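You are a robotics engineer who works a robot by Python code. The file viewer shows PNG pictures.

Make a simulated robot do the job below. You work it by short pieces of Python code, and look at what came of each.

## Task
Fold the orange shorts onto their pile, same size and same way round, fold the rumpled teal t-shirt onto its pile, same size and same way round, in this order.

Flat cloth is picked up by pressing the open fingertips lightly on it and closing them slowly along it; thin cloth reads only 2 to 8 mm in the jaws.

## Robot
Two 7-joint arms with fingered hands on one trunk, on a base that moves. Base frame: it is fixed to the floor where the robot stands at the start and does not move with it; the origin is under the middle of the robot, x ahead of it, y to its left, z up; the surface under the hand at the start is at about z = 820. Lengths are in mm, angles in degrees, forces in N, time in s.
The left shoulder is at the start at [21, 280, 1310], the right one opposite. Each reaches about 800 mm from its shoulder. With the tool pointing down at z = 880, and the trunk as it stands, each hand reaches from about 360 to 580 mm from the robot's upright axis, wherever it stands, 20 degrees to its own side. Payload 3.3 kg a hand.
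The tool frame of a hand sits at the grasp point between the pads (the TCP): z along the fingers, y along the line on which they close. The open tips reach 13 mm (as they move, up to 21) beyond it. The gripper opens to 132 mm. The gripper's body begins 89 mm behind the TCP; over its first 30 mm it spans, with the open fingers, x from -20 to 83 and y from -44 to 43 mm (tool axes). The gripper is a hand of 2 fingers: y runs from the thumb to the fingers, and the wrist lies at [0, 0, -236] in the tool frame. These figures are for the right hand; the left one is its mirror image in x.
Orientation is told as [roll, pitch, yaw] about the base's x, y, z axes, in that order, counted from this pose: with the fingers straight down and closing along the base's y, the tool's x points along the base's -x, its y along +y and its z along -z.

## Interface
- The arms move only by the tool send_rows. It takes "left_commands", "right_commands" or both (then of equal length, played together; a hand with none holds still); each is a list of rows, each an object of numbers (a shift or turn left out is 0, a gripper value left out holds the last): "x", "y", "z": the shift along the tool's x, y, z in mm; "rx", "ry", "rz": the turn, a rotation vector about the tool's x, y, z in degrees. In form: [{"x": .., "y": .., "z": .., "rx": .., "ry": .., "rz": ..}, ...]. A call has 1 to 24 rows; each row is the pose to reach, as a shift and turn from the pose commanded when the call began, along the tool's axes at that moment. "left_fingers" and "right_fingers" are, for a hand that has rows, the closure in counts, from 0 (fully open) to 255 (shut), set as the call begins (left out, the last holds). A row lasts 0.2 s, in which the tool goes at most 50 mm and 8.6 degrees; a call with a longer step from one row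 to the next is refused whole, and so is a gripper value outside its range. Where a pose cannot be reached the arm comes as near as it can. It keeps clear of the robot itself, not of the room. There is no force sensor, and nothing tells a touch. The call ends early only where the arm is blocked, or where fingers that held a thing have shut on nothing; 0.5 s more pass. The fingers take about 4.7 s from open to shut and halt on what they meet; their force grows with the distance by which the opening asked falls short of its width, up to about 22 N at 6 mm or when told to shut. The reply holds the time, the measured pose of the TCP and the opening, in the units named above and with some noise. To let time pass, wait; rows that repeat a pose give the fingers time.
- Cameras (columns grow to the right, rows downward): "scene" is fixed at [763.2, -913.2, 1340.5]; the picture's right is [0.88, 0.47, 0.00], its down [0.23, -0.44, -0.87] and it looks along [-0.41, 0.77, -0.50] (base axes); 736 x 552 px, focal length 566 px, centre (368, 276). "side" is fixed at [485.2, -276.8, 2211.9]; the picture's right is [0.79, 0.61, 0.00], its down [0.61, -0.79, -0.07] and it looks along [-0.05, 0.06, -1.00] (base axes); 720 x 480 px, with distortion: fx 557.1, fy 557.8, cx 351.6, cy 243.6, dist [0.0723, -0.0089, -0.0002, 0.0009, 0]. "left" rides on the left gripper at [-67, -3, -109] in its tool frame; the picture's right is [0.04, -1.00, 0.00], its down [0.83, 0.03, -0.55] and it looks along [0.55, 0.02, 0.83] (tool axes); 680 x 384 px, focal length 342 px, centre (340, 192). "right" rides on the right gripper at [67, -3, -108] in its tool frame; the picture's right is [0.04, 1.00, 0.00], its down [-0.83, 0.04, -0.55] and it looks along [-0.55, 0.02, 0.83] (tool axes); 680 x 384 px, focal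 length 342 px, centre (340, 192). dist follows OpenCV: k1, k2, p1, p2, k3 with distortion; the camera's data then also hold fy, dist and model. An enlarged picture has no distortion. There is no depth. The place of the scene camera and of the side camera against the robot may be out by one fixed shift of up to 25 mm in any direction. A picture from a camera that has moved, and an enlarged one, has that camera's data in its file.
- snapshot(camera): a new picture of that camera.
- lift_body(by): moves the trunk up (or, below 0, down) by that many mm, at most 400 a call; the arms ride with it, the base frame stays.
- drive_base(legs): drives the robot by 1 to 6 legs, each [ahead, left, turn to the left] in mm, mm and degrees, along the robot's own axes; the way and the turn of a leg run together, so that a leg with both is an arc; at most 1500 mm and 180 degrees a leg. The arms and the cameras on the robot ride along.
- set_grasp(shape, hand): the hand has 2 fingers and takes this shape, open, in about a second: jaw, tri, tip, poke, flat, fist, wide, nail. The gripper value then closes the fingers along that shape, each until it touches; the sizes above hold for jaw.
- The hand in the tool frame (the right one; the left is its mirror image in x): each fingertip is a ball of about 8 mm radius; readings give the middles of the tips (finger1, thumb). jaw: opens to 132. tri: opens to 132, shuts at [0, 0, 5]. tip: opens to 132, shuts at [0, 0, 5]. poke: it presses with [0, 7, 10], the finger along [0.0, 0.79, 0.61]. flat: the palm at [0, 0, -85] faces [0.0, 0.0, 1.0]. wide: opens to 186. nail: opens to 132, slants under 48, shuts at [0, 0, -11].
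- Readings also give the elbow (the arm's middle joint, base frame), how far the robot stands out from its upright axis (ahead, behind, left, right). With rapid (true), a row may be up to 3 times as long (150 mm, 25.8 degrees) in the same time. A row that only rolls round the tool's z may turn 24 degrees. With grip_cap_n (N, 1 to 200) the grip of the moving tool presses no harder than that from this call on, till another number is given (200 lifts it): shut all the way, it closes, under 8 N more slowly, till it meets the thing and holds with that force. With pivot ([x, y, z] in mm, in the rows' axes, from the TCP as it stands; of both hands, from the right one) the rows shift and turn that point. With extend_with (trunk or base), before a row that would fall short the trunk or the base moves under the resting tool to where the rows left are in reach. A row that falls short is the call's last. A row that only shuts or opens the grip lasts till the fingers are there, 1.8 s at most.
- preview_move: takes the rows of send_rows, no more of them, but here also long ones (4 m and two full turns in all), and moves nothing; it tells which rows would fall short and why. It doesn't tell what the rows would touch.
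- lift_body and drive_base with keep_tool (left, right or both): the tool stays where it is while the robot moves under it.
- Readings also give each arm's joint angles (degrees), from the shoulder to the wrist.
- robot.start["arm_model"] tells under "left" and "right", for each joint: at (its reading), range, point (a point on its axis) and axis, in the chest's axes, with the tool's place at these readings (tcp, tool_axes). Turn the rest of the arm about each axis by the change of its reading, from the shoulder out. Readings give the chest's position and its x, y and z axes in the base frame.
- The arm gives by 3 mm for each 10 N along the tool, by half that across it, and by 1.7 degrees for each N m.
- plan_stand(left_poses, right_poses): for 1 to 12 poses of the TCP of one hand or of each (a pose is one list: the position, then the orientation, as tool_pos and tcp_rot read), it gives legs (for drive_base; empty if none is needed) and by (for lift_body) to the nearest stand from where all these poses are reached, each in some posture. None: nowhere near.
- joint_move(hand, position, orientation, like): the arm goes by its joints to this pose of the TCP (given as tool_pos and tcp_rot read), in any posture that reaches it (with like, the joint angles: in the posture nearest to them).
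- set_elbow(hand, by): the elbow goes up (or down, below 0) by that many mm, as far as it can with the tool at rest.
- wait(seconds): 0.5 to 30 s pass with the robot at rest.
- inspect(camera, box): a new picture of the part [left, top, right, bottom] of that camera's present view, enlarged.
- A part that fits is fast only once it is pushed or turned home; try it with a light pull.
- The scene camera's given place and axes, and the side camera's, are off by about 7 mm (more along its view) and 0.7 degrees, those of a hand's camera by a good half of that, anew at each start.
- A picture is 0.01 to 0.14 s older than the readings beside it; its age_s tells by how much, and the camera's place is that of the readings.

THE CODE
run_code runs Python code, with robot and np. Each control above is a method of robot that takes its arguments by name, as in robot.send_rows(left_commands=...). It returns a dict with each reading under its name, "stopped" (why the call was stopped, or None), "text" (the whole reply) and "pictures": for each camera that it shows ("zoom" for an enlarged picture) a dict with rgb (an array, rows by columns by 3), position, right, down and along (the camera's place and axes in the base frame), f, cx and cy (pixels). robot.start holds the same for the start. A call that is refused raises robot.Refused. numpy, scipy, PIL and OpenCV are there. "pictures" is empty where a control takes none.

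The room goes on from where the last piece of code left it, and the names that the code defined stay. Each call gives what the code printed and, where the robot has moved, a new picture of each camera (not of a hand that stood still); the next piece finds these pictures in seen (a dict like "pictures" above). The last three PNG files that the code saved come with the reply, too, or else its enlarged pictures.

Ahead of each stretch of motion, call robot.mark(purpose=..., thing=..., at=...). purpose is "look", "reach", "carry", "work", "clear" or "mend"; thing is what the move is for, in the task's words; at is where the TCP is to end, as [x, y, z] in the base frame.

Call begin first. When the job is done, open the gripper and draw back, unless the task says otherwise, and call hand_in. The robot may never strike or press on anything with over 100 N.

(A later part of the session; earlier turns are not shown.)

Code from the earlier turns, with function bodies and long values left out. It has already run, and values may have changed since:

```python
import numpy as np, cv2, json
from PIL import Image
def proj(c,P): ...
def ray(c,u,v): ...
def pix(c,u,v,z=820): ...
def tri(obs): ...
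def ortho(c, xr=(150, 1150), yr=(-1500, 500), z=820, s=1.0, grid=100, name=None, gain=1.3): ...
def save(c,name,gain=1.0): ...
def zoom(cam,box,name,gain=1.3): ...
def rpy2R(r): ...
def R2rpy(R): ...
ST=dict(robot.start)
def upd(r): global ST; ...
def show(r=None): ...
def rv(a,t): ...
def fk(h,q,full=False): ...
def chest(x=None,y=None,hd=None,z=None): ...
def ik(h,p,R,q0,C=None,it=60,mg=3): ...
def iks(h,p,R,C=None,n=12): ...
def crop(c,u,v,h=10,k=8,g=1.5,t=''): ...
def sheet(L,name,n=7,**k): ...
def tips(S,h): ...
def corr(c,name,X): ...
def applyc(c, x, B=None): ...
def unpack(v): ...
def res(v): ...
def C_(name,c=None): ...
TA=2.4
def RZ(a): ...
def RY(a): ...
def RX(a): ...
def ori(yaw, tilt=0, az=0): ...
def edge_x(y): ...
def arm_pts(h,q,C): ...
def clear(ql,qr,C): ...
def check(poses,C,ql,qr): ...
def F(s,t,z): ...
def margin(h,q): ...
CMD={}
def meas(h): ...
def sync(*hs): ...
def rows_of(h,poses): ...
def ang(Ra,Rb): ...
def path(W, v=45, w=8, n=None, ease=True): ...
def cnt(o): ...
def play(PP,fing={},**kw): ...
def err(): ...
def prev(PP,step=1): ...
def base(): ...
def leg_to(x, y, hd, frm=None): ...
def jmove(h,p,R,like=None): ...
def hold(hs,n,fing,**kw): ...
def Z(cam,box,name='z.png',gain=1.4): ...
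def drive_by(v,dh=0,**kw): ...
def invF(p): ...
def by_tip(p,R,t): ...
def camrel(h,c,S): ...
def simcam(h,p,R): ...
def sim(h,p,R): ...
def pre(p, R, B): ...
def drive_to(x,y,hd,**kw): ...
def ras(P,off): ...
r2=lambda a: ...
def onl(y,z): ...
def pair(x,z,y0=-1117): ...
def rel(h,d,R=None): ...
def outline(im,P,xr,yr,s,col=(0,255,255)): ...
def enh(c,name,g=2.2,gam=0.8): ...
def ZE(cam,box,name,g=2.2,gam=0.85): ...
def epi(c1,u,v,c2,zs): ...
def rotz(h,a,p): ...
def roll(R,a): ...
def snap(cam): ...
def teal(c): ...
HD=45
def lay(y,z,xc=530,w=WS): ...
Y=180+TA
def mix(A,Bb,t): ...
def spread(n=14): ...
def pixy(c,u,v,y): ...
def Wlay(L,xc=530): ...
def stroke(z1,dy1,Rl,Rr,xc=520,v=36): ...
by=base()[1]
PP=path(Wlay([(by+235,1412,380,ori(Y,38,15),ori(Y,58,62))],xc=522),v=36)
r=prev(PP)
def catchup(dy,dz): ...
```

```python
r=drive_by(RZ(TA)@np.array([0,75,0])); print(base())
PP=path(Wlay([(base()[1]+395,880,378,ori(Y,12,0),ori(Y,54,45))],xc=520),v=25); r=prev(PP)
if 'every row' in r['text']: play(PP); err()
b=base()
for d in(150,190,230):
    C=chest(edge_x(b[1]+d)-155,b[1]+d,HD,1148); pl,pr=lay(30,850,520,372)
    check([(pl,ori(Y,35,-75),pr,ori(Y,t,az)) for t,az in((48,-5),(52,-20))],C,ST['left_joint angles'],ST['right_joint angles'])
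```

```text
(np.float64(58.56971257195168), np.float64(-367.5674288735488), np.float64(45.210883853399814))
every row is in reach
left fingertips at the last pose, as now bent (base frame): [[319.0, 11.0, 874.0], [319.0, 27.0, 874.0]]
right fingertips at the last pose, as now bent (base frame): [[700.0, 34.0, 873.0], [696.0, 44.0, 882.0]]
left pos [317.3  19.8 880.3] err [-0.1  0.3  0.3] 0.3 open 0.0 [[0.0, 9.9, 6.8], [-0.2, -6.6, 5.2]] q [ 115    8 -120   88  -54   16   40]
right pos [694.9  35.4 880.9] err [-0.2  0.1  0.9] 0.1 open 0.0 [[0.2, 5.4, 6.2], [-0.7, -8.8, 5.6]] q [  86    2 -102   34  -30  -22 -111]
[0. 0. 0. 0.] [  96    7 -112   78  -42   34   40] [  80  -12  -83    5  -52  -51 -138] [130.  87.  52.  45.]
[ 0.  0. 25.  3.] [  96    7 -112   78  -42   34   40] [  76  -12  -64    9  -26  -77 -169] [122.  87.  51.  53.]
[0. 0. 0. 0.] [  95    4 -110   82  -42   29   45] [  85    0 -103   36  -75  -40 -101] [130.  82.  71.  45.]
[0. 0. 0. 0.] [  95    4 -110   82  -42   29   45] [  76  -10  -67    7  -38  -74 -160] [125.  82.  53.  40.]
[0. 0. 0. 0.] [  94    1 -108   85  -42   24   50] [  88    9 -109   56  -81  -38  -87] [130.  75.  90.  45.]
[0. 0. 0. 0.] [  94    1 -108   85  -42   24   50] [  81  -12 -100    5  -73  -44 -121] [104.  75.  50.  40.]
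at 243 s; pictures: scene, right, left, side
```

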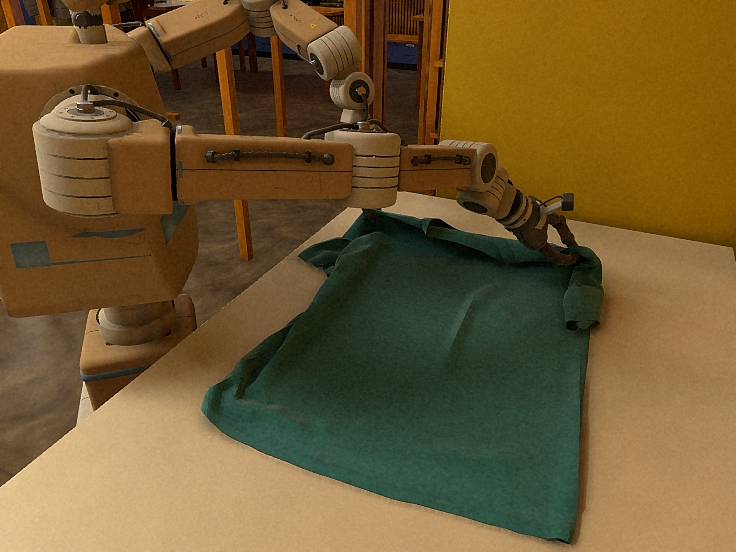

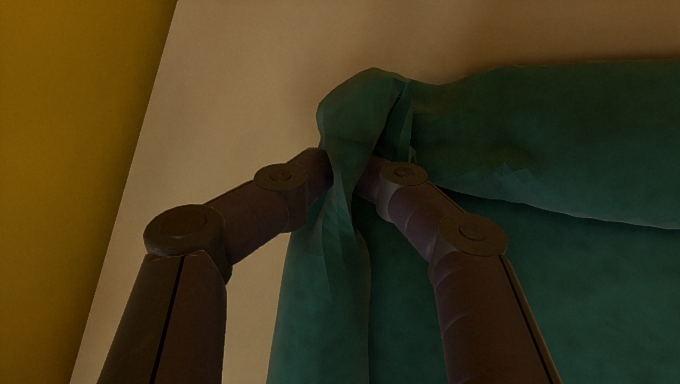

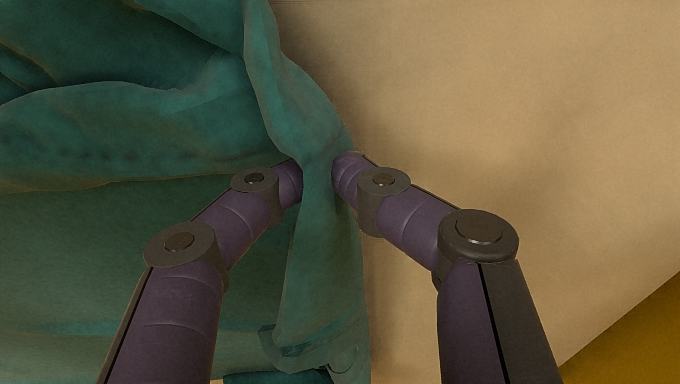

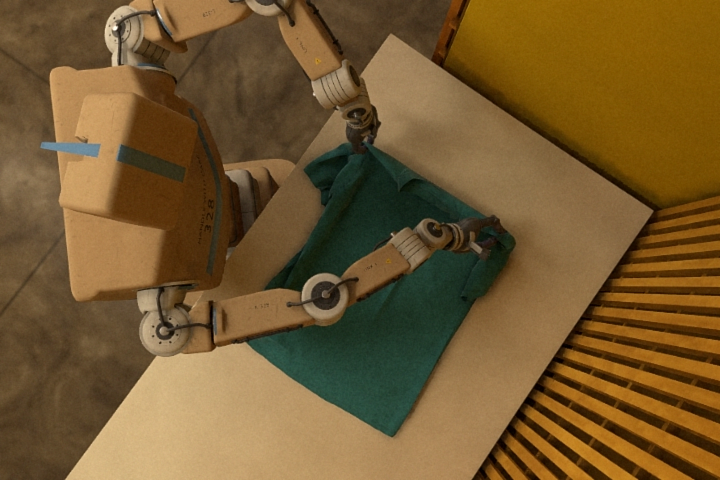

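```python
catchup(195,0)
PP=path(Wlay([(34,872,366,ori(Y,30,-80),ori(Y,50,0)),(38,858,358,ori(Y,42,-85),ori(Y,50,-8))],xc=518),v=25,w=7); r=prev(PP)
if 'every row' in r['text']: play(PP); err()
```

```text
base [  47.5 -174.5   44.9]
left pos [318.1  18.3 879.8] err [0. 0. 0.] 0.0 open 0.0 [[0.0, 9.9, 6.8], [-0.2, -6.6, 5.2]] q [ 115  -14 -107   96  -60    9   69]
right pos [694.8  30.6 880.8] err [0. 0. 0.] 0.0 open 0.0 [[0.2, 5.4, 6.2], [-0.7, -8.8, 5.6]] q [  90   48 -106   98  -29  -41 -106]
every row is in reach
left fingertips at the last pose, as now bent (base frame): [[325.0, 20.0, 860.0], [325.0, 32.0, 850.0]]
right fingertips at the last pose, as now bent (base frame): [[688.0, 41.0, 855.0], [687.0, 55.0, 854.0]]
left pos [324.4  31.3 858.1] err [-0.6  0.8  0.1] 0.3 open 0.0 [[0.6, 9.7, 7.2], [0.1, -6.7, 5.6]] q [  95    2 -110   70  -45   44   39]
right pos [682.   47.5 858.1] err [-0.6  2.   0.1] 0.1 open 0.0 [[0.2, 5.4, 6.2], [-0.7, -8.8, 5.6]] q [  88   -6 -107   29  -78  -38 -101]
at 252 s; pictures: scene, right, left, side
```

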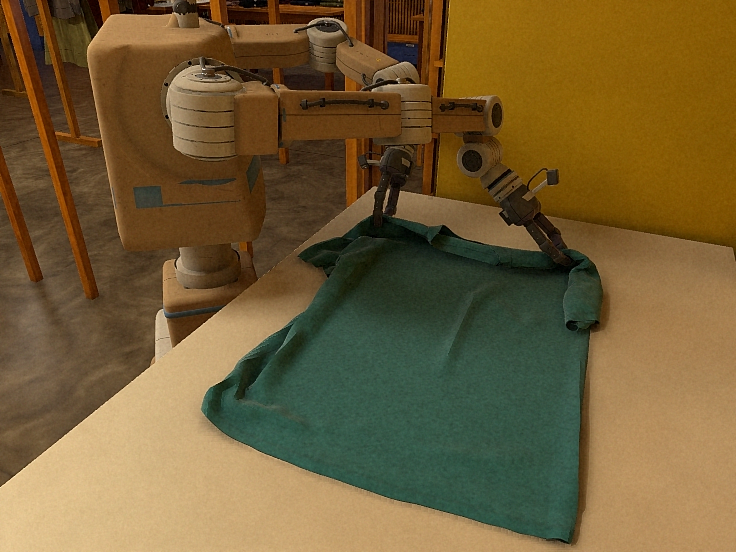

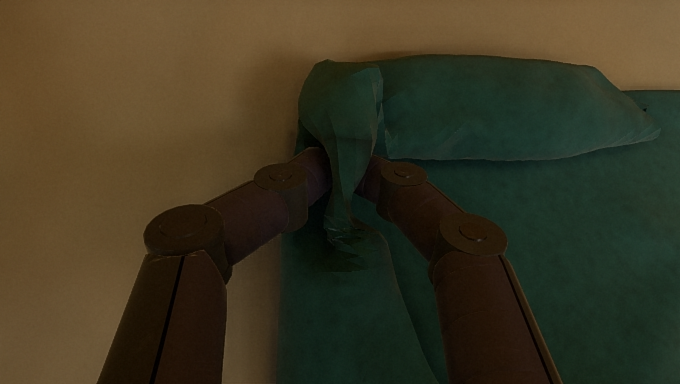

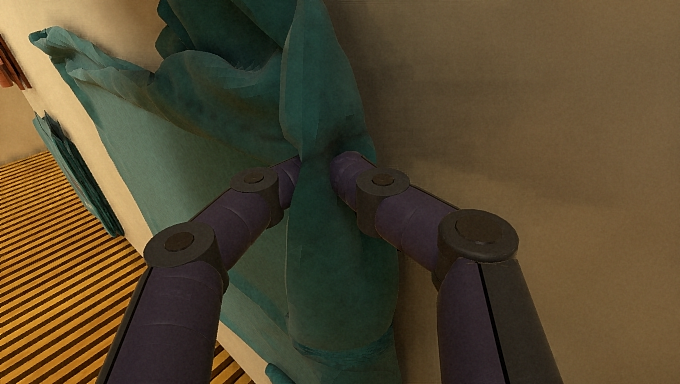

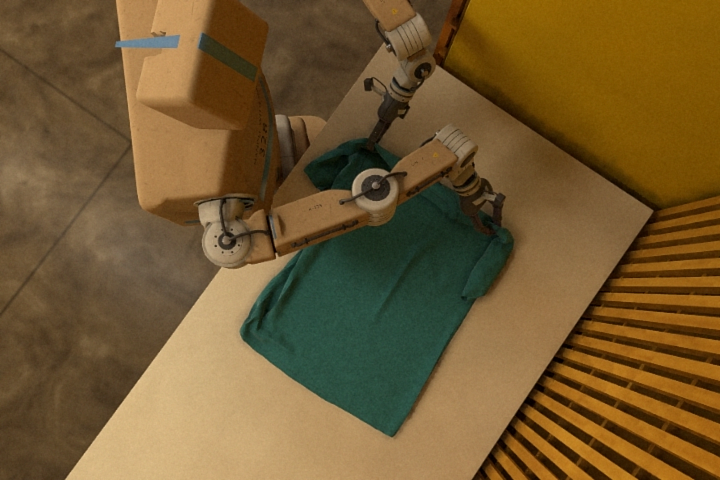

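```python
robot.mark(purpose='clear',thing='teal t-shirt',at=[330,50,865])
PP=path({'left':[rel('left',[0,14,4])],'right':[rel('right',[0,18,0])]},n=7,ease=False); r=prev(PP)
if 'every row' in r['text']: play(PP,{'left':cnt(40),'right':cnt(40)}); err()
print(np.round(tips(ST,'left')),np.round(tips(ST,'right')))
g1=ZE('scene',[290,170,620,350],'a.png',3.0)
```

```text
every row is in reach
left fingertips at the last pose, as now bent (base frame): [[325.0, 33.0, 863.0], [325.0, 46.0, 854.0]]
right fingertips at the last pose, as now bent (base frame): [[688.0, 59.0, 855.0], [687.0, 73.0, 854.0]]
left pos [324.8  45.2 862.1] err [-0.2  0.7  0.1] 0.3 open 38.9 [[0.4, 27.8, 3.9], [0.6, -29.3, 5.4]] q [  96    2 -111   68  -45   46   38]
right pos [683.   66.3 858.1] err [0.4 2.8 0.1] 0.1 open 40.9 [[-0.5, 28.2, 4.9], [0.7, -29.2, 4.9]] q [  85  -14  -98    8  -66  -44 -120]
[[326.  22. 878.]
 [325.  63. 839.]] [[686.  38. 858.]
 [688.  95. 851.]]
at 254 s; pictures: scene, right, left, side, a.png
```

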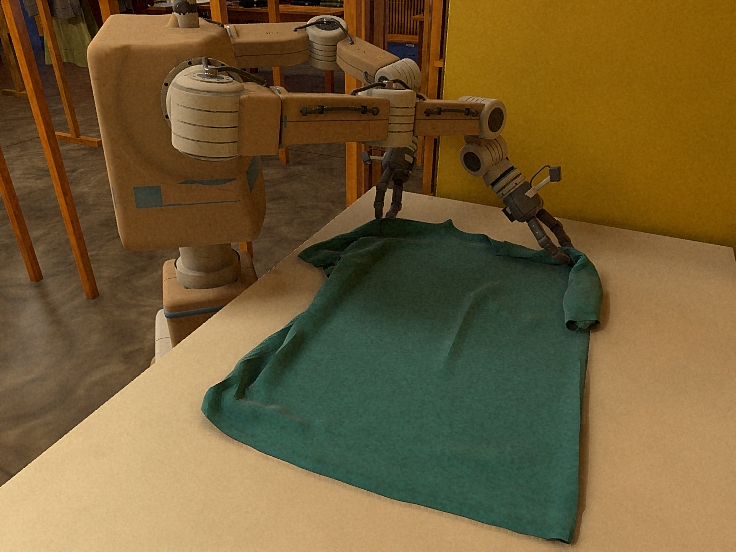

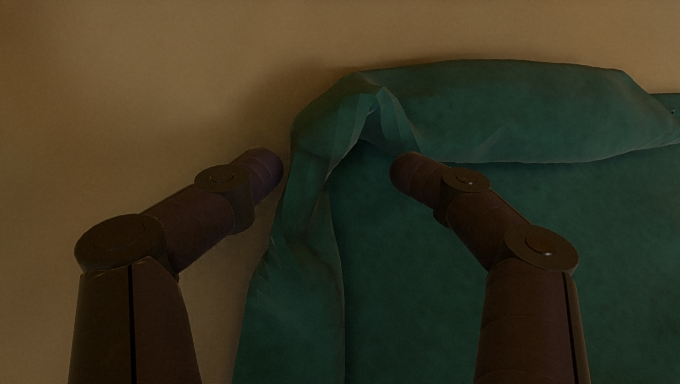

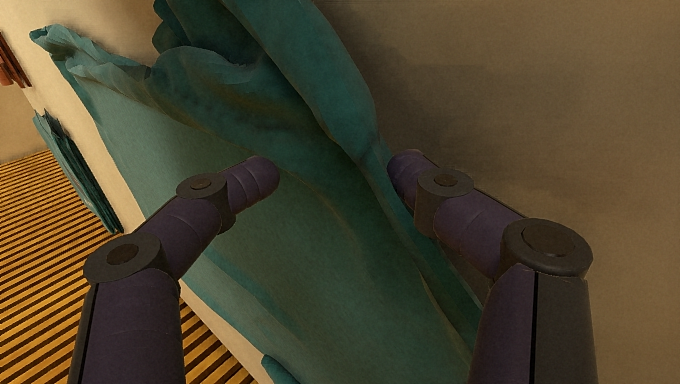

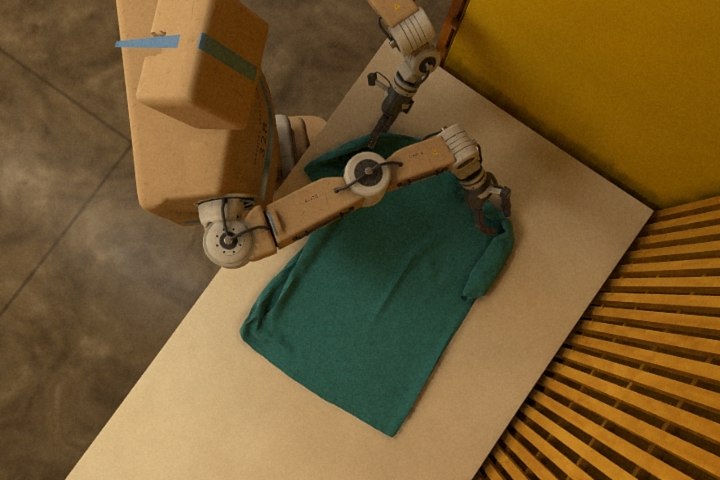

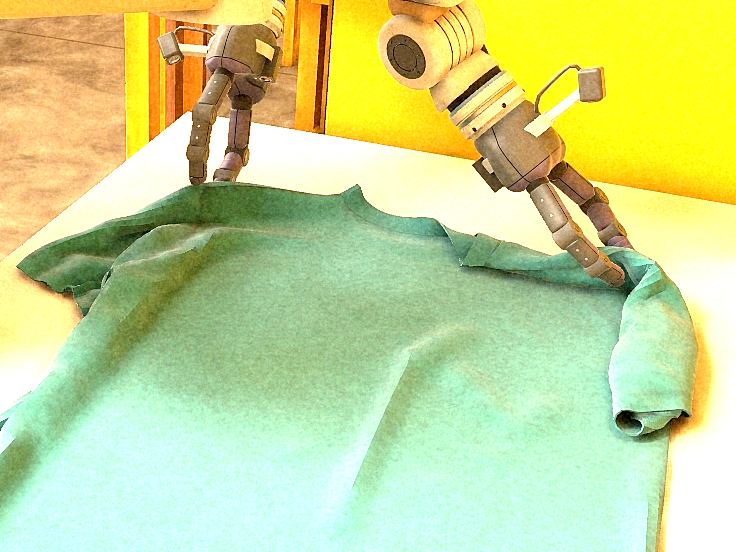

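```python
cr=C_('right')
print([pix(cr,*p,832).tolist() for p in((330,190),(344,280),(344,380),(285,190),(255,280),(235,380))])
print('neckB',pix(g1,460,265,835),pix(g1,480,235,835),'edge',pix(g1,520,277,830),pix(g1,570,287,830),'neckA',pix(g1,357,186,835))
g2=ZE('side',[400,130,530,260],'b.png',3.0)
```

```text
[[684.6, 65.2, 832.0], [645.8, 59.1, 832.0], [608.3, 59.3, 832.0], [683.7, 84.9, 832.0], [645.8, 95.2, 832.0], [610.0, 100.2, 832.0]]
neckB [565.2  41.2 835. ] [565. 105. 835.] edge [614.   53.1 830. ] [655.1  55.  830. ] neckA [432.3 153.3 835. ]
at 254 s; pictures: b.png
```

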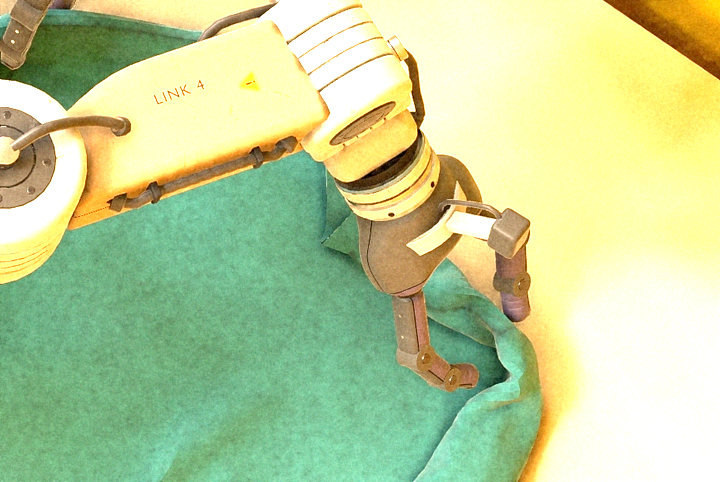

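```python
robot.mark(purpose='work',thing='teal t-shirt',at=[590,150,875])
Rw=ori(Y,46,28); tr=np.array(ST['right_fingertips'][0]); print(tips(ST,'right')[0], (Rw@np.array(ST['right_fingertips']).T).T)
Wr=[by_tip(p,Rw,tr) for p in((625,18,850),(588,18,833),(586,68,833.5),(584,92,846),(583,128,850),(583,150,872))]
l0=CMD['left']; lE=(np.array([315,40,990.]),ori(Y-20,22,-60))
Wl=[(l0[0]*(1-t)+lE[0]*t,mix(l0[1],lE[1],t)) for t in(0.3,0.5,0.7,0.8,0.9,1)]
PP=path({'left':Wl,'right':Wr},v=20,w=8); r=prev(PP)
if 'every row' in r['text']: play(PP); err()
g1=ZE('scene',[290,170,620,350],'a.png',3.0)
```

```text
[685.73116202  37.80634351 858.4902483 ] [[  7.2001171  -24.73010213 -12.49321266]
 [ -0.98292013  28.95935943   6.12612191]]
every row is in reach
left fingertips at the last pose, as now bent (base frame): [[306.0, 14.0, 992.0], [325.0, 65.0, 978.0]]
right fingertips at the last pose, as now bent (base frame): [[583.0, 152.0, 872.0], [574.0, 206.0, 890.0]]
left pos [314.   41.  990.1] err [-1.   1.   0.1] 0.2 open 38.9 [[0.4, 27.8, 3.9], [0.6, -29.3, 5.4]] q [ 123    4 -104   93  -52   33   40]
right pos [575.4 176.8 884.5] err [-0.4  2.1  0. ] 0.1 open 40.9 [[-0.5, 28.2, 4.9], [0.7, -29.2, 4.9]] q [  98   -6 -112   56  -66  -29  -75]
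at 258 s; pictures: scene, right, left, side, a.png
```

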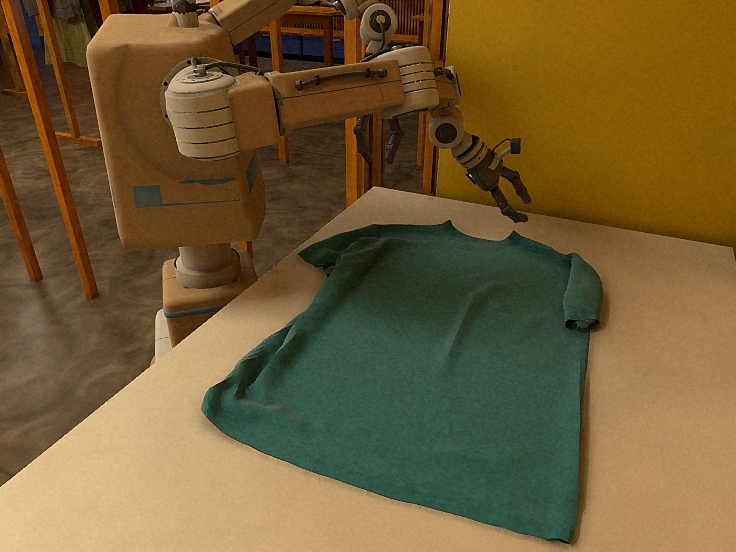

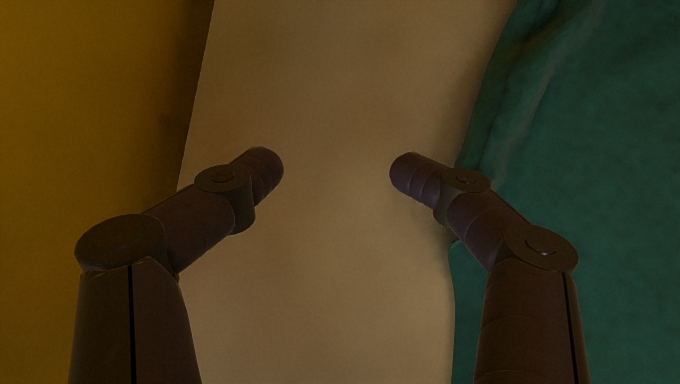

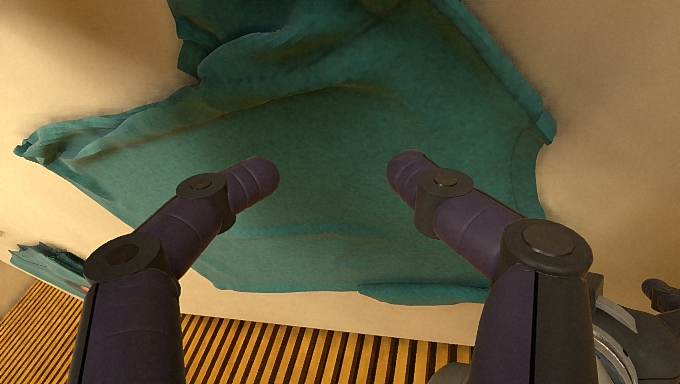

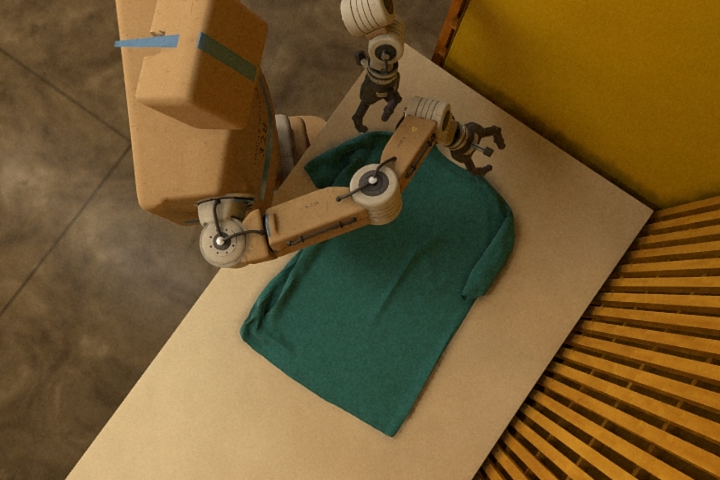

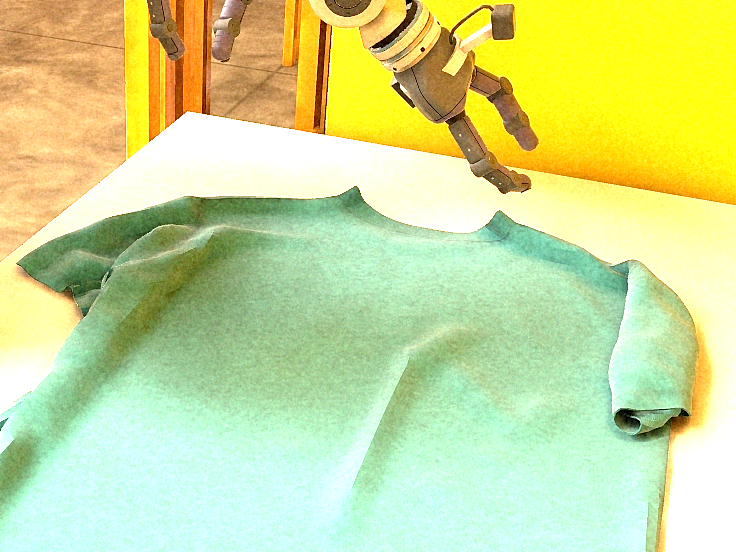

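```python
s1=ZE('side',[225,110,535,450],'z.png',2.0)
ortho(s1,xr=(180,850),yr=(-650,250),z=826,s=1.3,grid=50,name='a.png',gain=2.4)
s2=ZE('scene',[180,200,620,552],'b.png',3.0)
ortho(s2,xr=(180,850),yr=(-650,250),z=826,s=1.3,grid=50,name='c.png',gain=2.6)
```

```text
at 258 s; pictures: a.png, b.png, c.png
```

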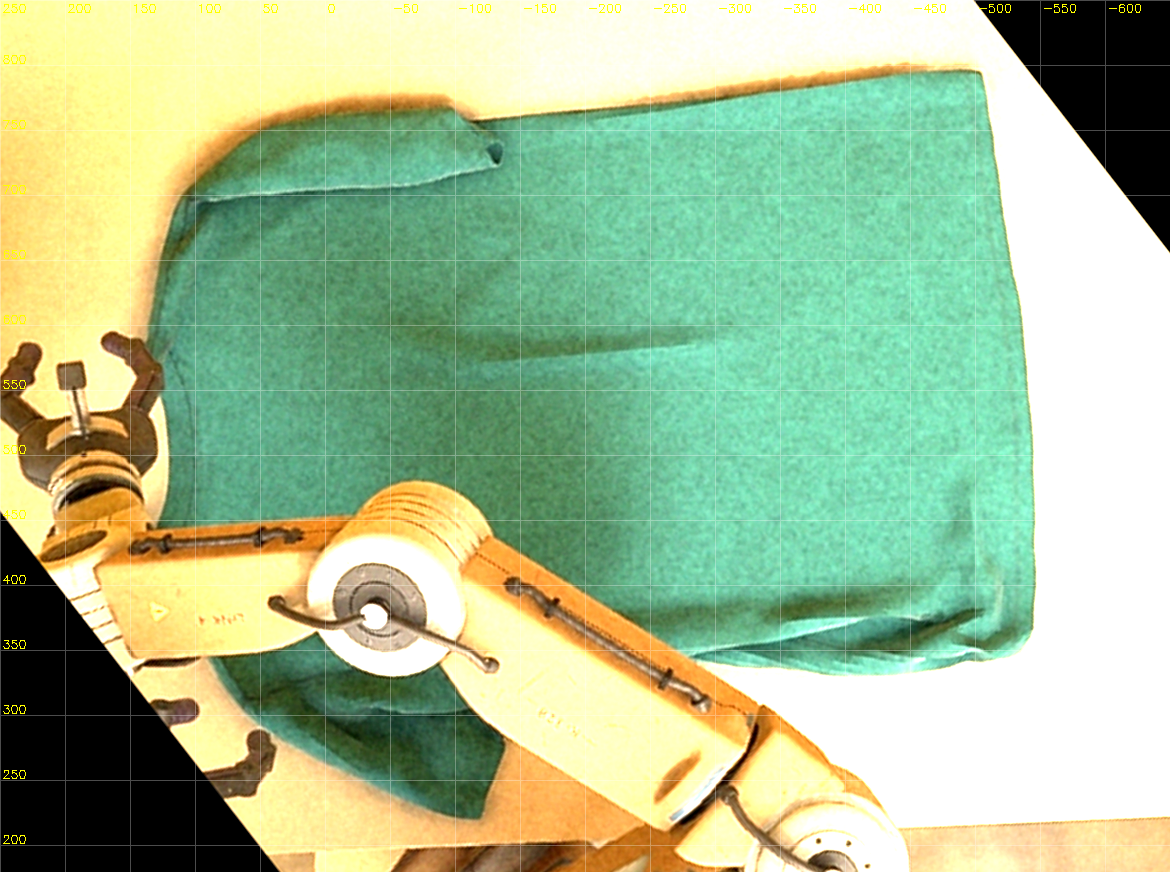

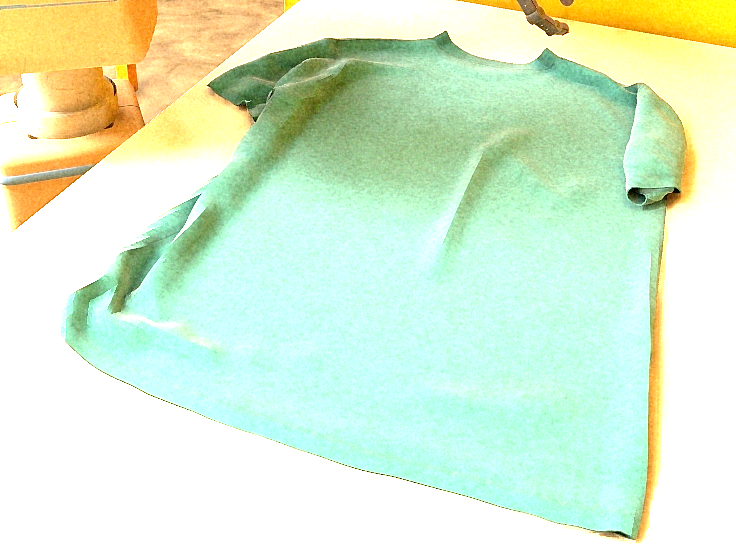

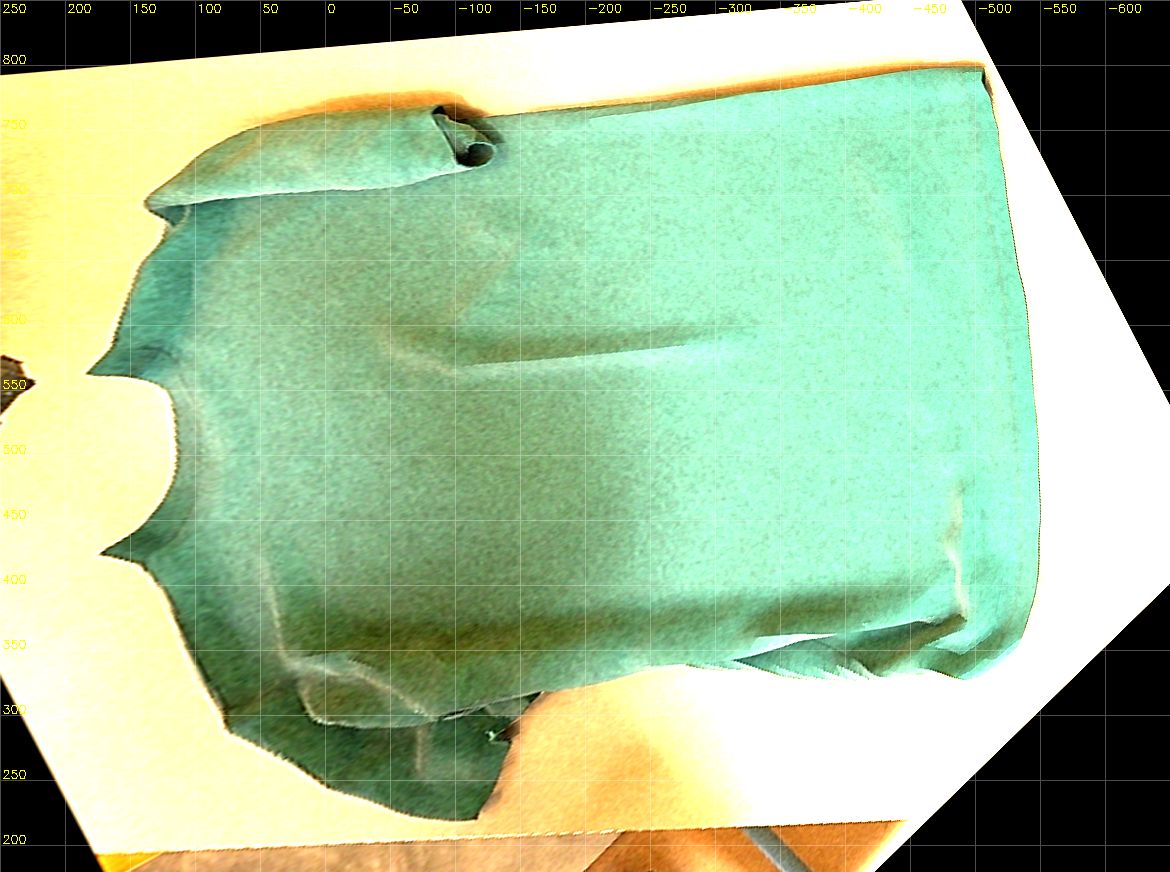

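```python
robot.mark(purpose='reach',thing='teal t-shirt',at=[260,20,835])
r=upd(robot.lift_body(by=80)); sync()
r=drive_to(-185,-255,TA); err()
s1=ZE('side',[225,110,535,450],'z.png',2.0)
ortho(s1,xr=(180,850),yr=(-650,250),z=826,s=1.3,grid=50,name='a.png',gain=2.2)
s3=ZE('side',[285,115,405,225],'b.png',3.0)
s4=ZE('side',[220,250,340,370],'c.png',3.0)
```

```text
base [-180.6 -257.9    3. ]
left pos [ 166.5 -277.2 1069.3] err [0. 0. 0.] 0.0 open 38.9 [[0.4, 27.8, 3.9], [0.6, -29.3, 5.4]] q [110   3 -86  87 -74  24  30]
right pos [ 451.7 -350.4  963.1] err [0. 0. 0.] 0.0 open 40.9 [[-0.5, 28.2, 4.9], [0.7, -29.2, 4.9]] q [  94   -5 -108   53  -66  -32  -80]
at 262 s; pictures: scene, right, left, side, a.png, b.png, c.png
```

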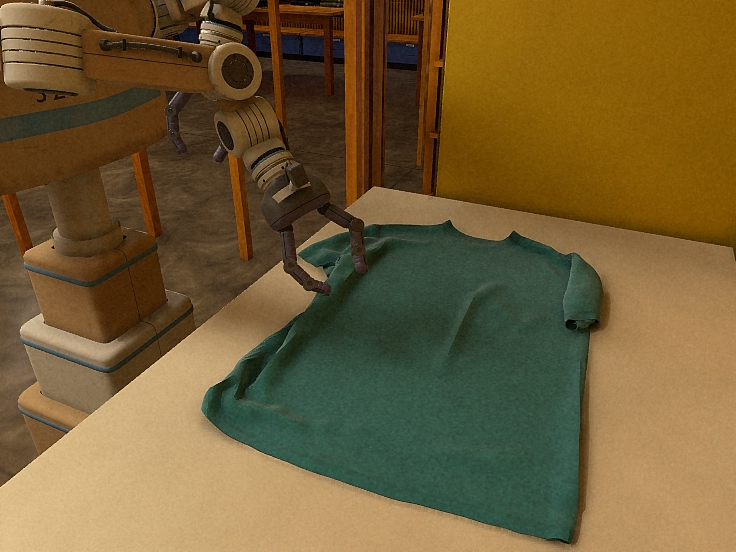

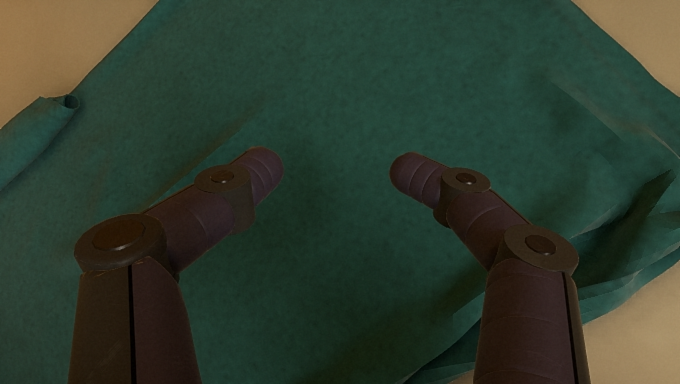

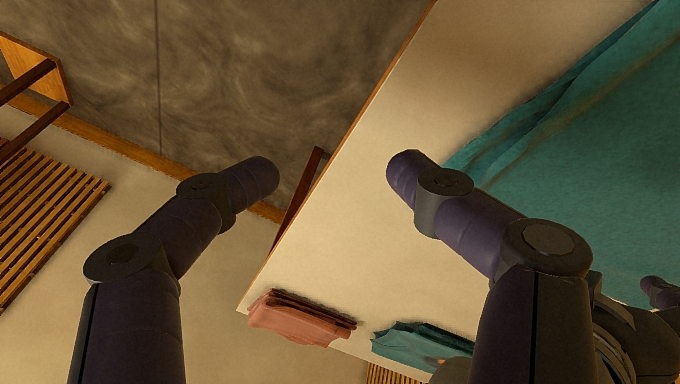

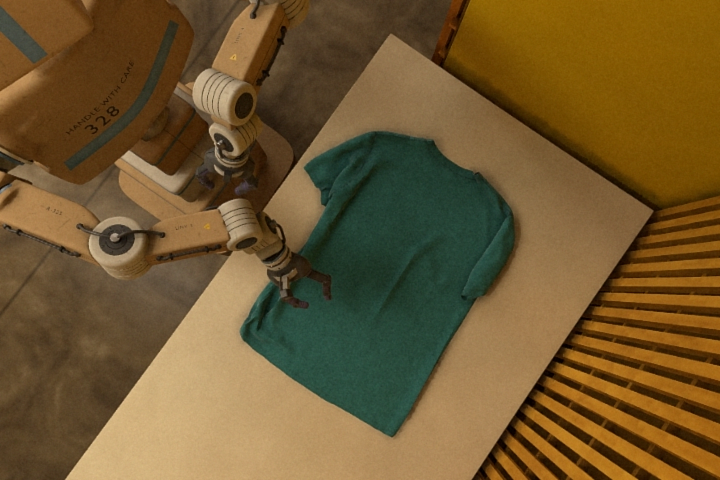

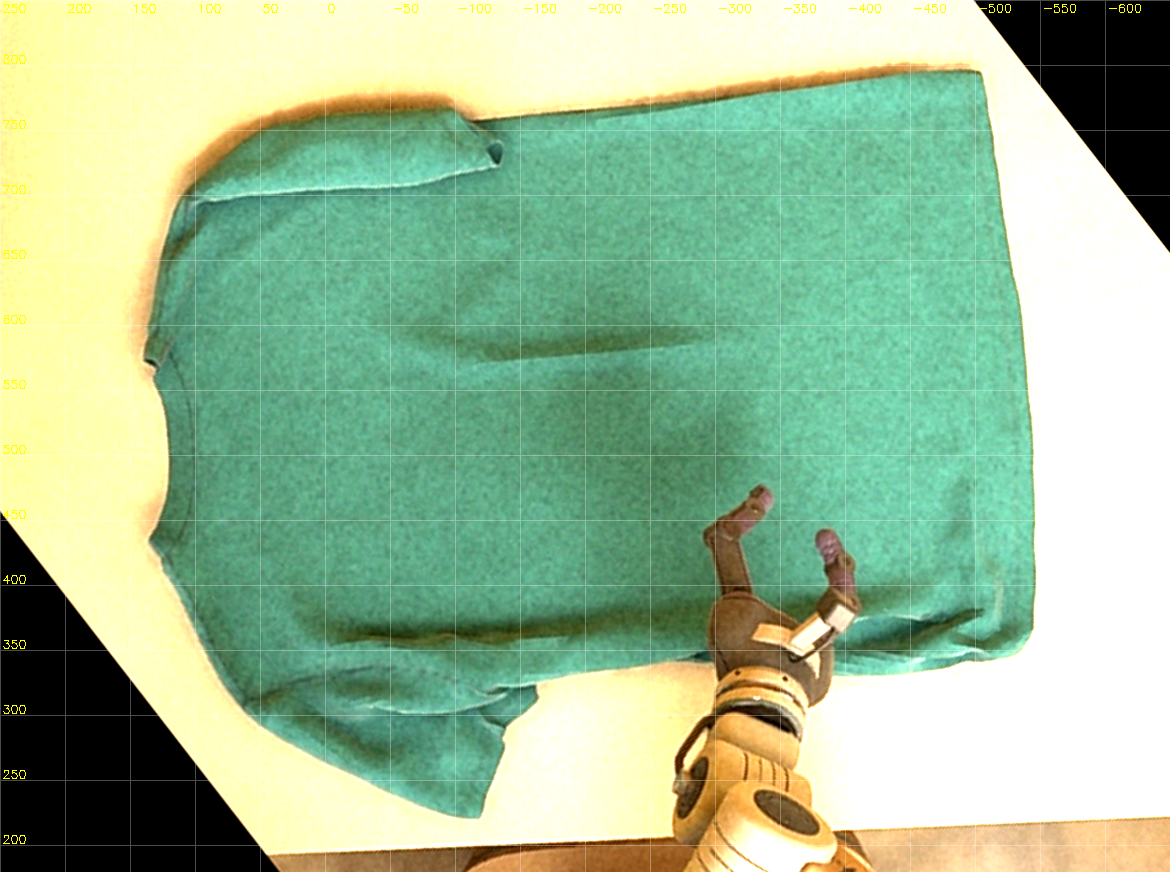

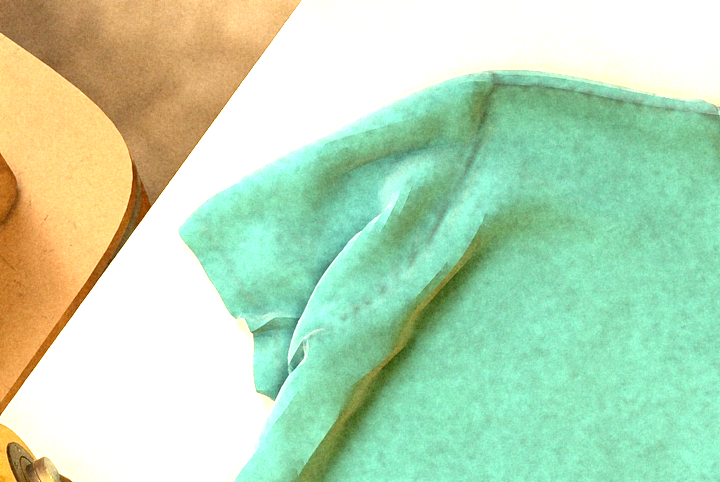

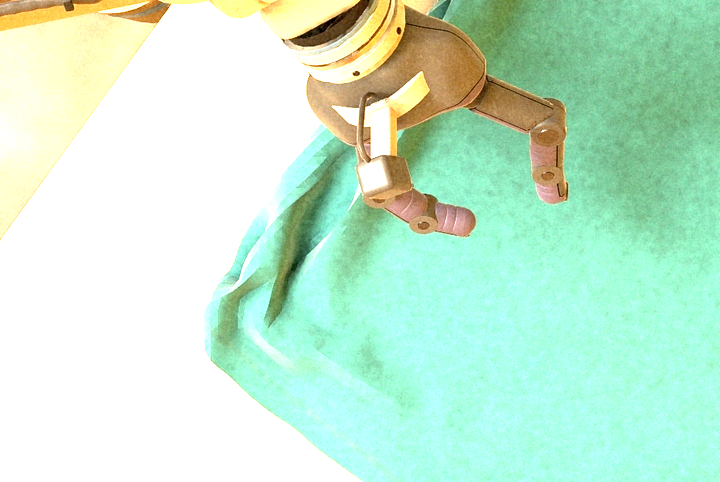

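```python
RS=ori(90-12,0); RH=ori(90+5,0)
gL=np.array([259,-64,0.]); gR=np.array([367,-521,0.])
def at(g,z): return np.array([g[0],g[1],z],float)
PP=path({'left':[(at(gL,930)+[-25,-50,0],ori(90,5,-90)),(at(gL,865),RS),(at(gL,835),RS)],'right':[(at(gR,925)+[25,40,0],ori(108,14,-10)),(at(gR,870),RH),(at(gR,835),RH)]})
r=prev(PP)
C=chest(); 
check([(at(gL,835),RS,at(gR,835),RH),(np.array([125,-75,900]),RS,np.array([195,-530,880]),RH),(np.array([342,-60,850]),RS,np.array([335,-525,850]),RH)],C,[100,0,-120,80,-60,20,-10],[100,0,-120,50,-60,20,-20])
```

```text
every row is in reach
left fingertips at the last pose, as now bent (base frame): [[231.0, -59.0, 830.0], [287.0, -71.0, 830.0]]
right fingertips at the last pose, as now bent (base frame): [[338.0, -523.0, 831.0], [395.0, -518.0, 831.0]]
[0. 0. 1. 0.] [  98    6 -132   72  -52   18  -35] [  86    2 -144   23  -55   45  -54] [311.  87.  78.  59.]
[0. 0. 0. 0.] [ 110   17 -121  118  -60    4   -7] [ 90  43 -99 107 -81  -4 -28] [354. 104. 163. 104.]
[10.  1.  0.  0.] [  92   -8 -144   33  -51   43  -47] [  88   17 -109   43  -74   12  -63] [319.  63. 105.  74.]
at 262 s; pictures: scene, side
```

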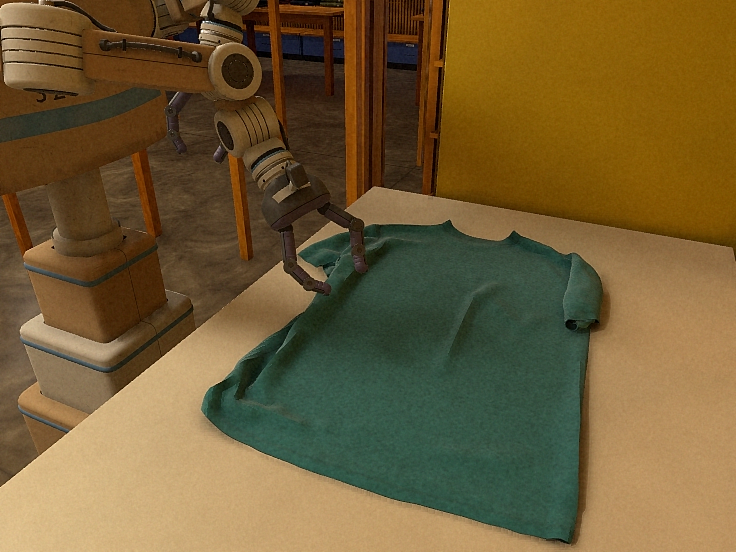

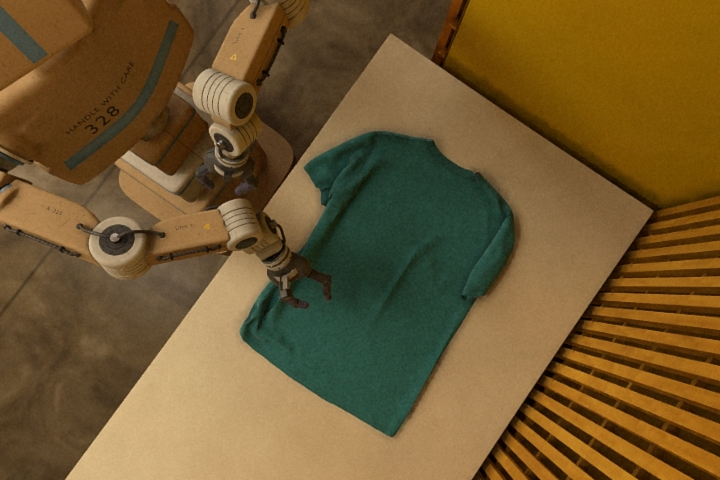

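```python
PP=path({'left':[(at(gL,930)+[-25,-50,0],ori(90,5,-90)),(at(gL,862),RS)],'right':[(at(gR,925)+[25,40,0],ori(108,14,-10)),(at(gR,868),RH)]})
r=play(PP,{'left':cnt(34),'right':cnt(36)}); err()
def mark_tips(h,z=824,g=2.2):
    c=snap(h); im=np.clip(c['rgb']*g,0,255).astype(np.uint8).copy()
    for t in tips(ST,h):
        q=proj(c,[t[0],t[1],z]); cv2.circle(im,(int(q[0]),int(q[1])),9,(255,0,0),2)
    return im
Image.fromarray(np.vstack([mark_tips('left'),mark_tips('right')])).save('a.png')
```

```text
left pos [258.6 -63.5 862.6] err [-0.4  0.5  0.6] 0.2 open 32.7 [[0.7, 24.8, 5.9], [-0.5, -25.2, 5.9]] q [ 100   10 -124   76  -60   16  -37]
right pos [ 368.9 -520.5  868.7] err [1.9 0.5 0.7] 0.2 open 34.6 [[0.4, 26.3, 4.7], [0.4, -26.6, 5.5]] q [  89    2 -137   21  -66   42  -63]
at 264 s; pictures: scene, right, left, side, a.png
```

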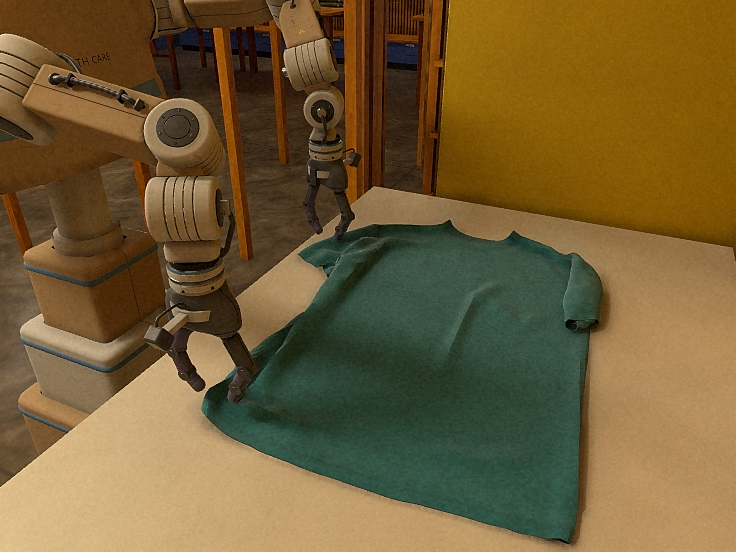

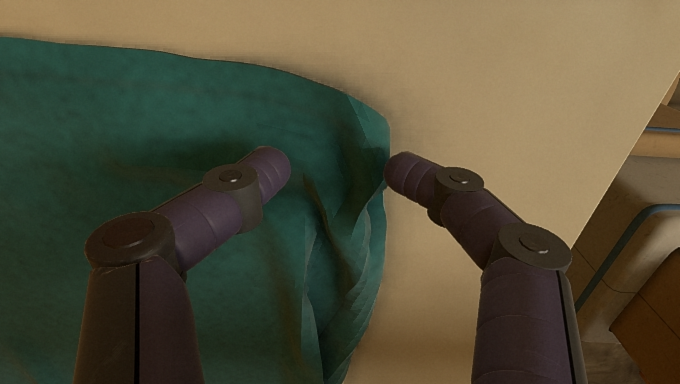

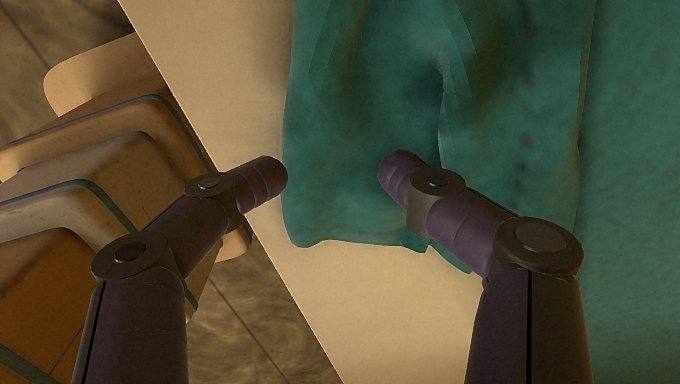

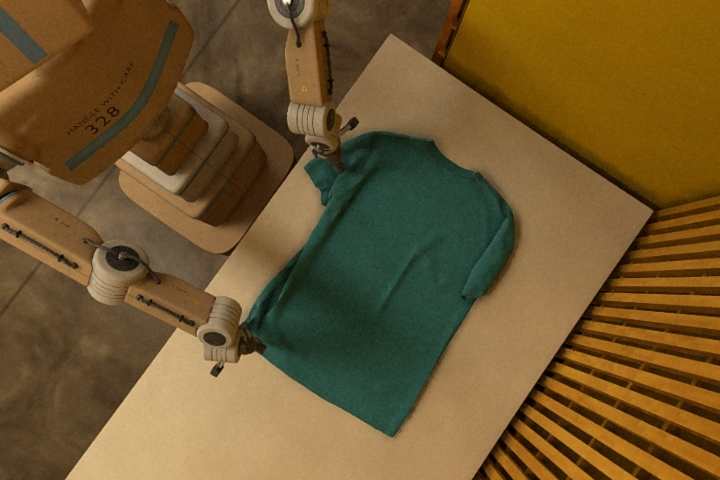

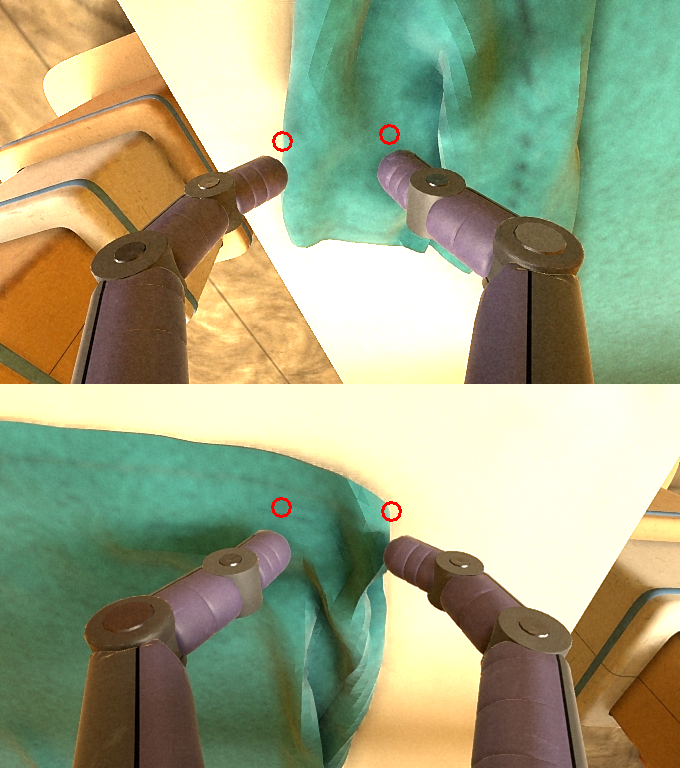

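```python
gL=np.array([264,-65,0.]); gR=np.array([369,-513,0.])
PP=path({'left':[(at(gL,848),RS),(at(gL,832.5),RS)],'right':[(at(gR,850),RH),(at(gR,832),RH)]},n=5)
r=play(PP); err()
r=hold(['left','right'],2,{'left':255,'right':255}); err()
```

```text
left pos [263.7 -65.2 835.6] err [-0.3 -0.2  3.1] 0.2 open 34.3 [[0.7, 24.8, 5.9], [-0.5, -25.2, 5.9]] q [  96    7 -126   70  -58   15  -39]
right pos [ 371.4 -513.   835.4] err [2.4 0.  3.4] 0.5 open 35.3 [[0.4, 26.3, 4.7], [-0.4, -24.4, 4.1]] q [  85    0 -146   20  -55   47  -53]
left pos [264.6 -65.3 835.7] err [ 0.6 -0.3  3.2] 0.3 open 0.7 [[-0.3, 10.0, 5.2], [0.0, -6.9, 4.5]] q [  96    7 -126   70  -58   15  -39]
right pos [ 371.7 -512.7  835.6] err [2.7 0.3 3.6] 0.6 open 0.3 [[-0.3, 5.8, 6.3], [-0.5, -11.5, 4.7]] q [  85    0 -146   20  -56   47  -53]
at 269 s; pictures: scene, right, left, side
```

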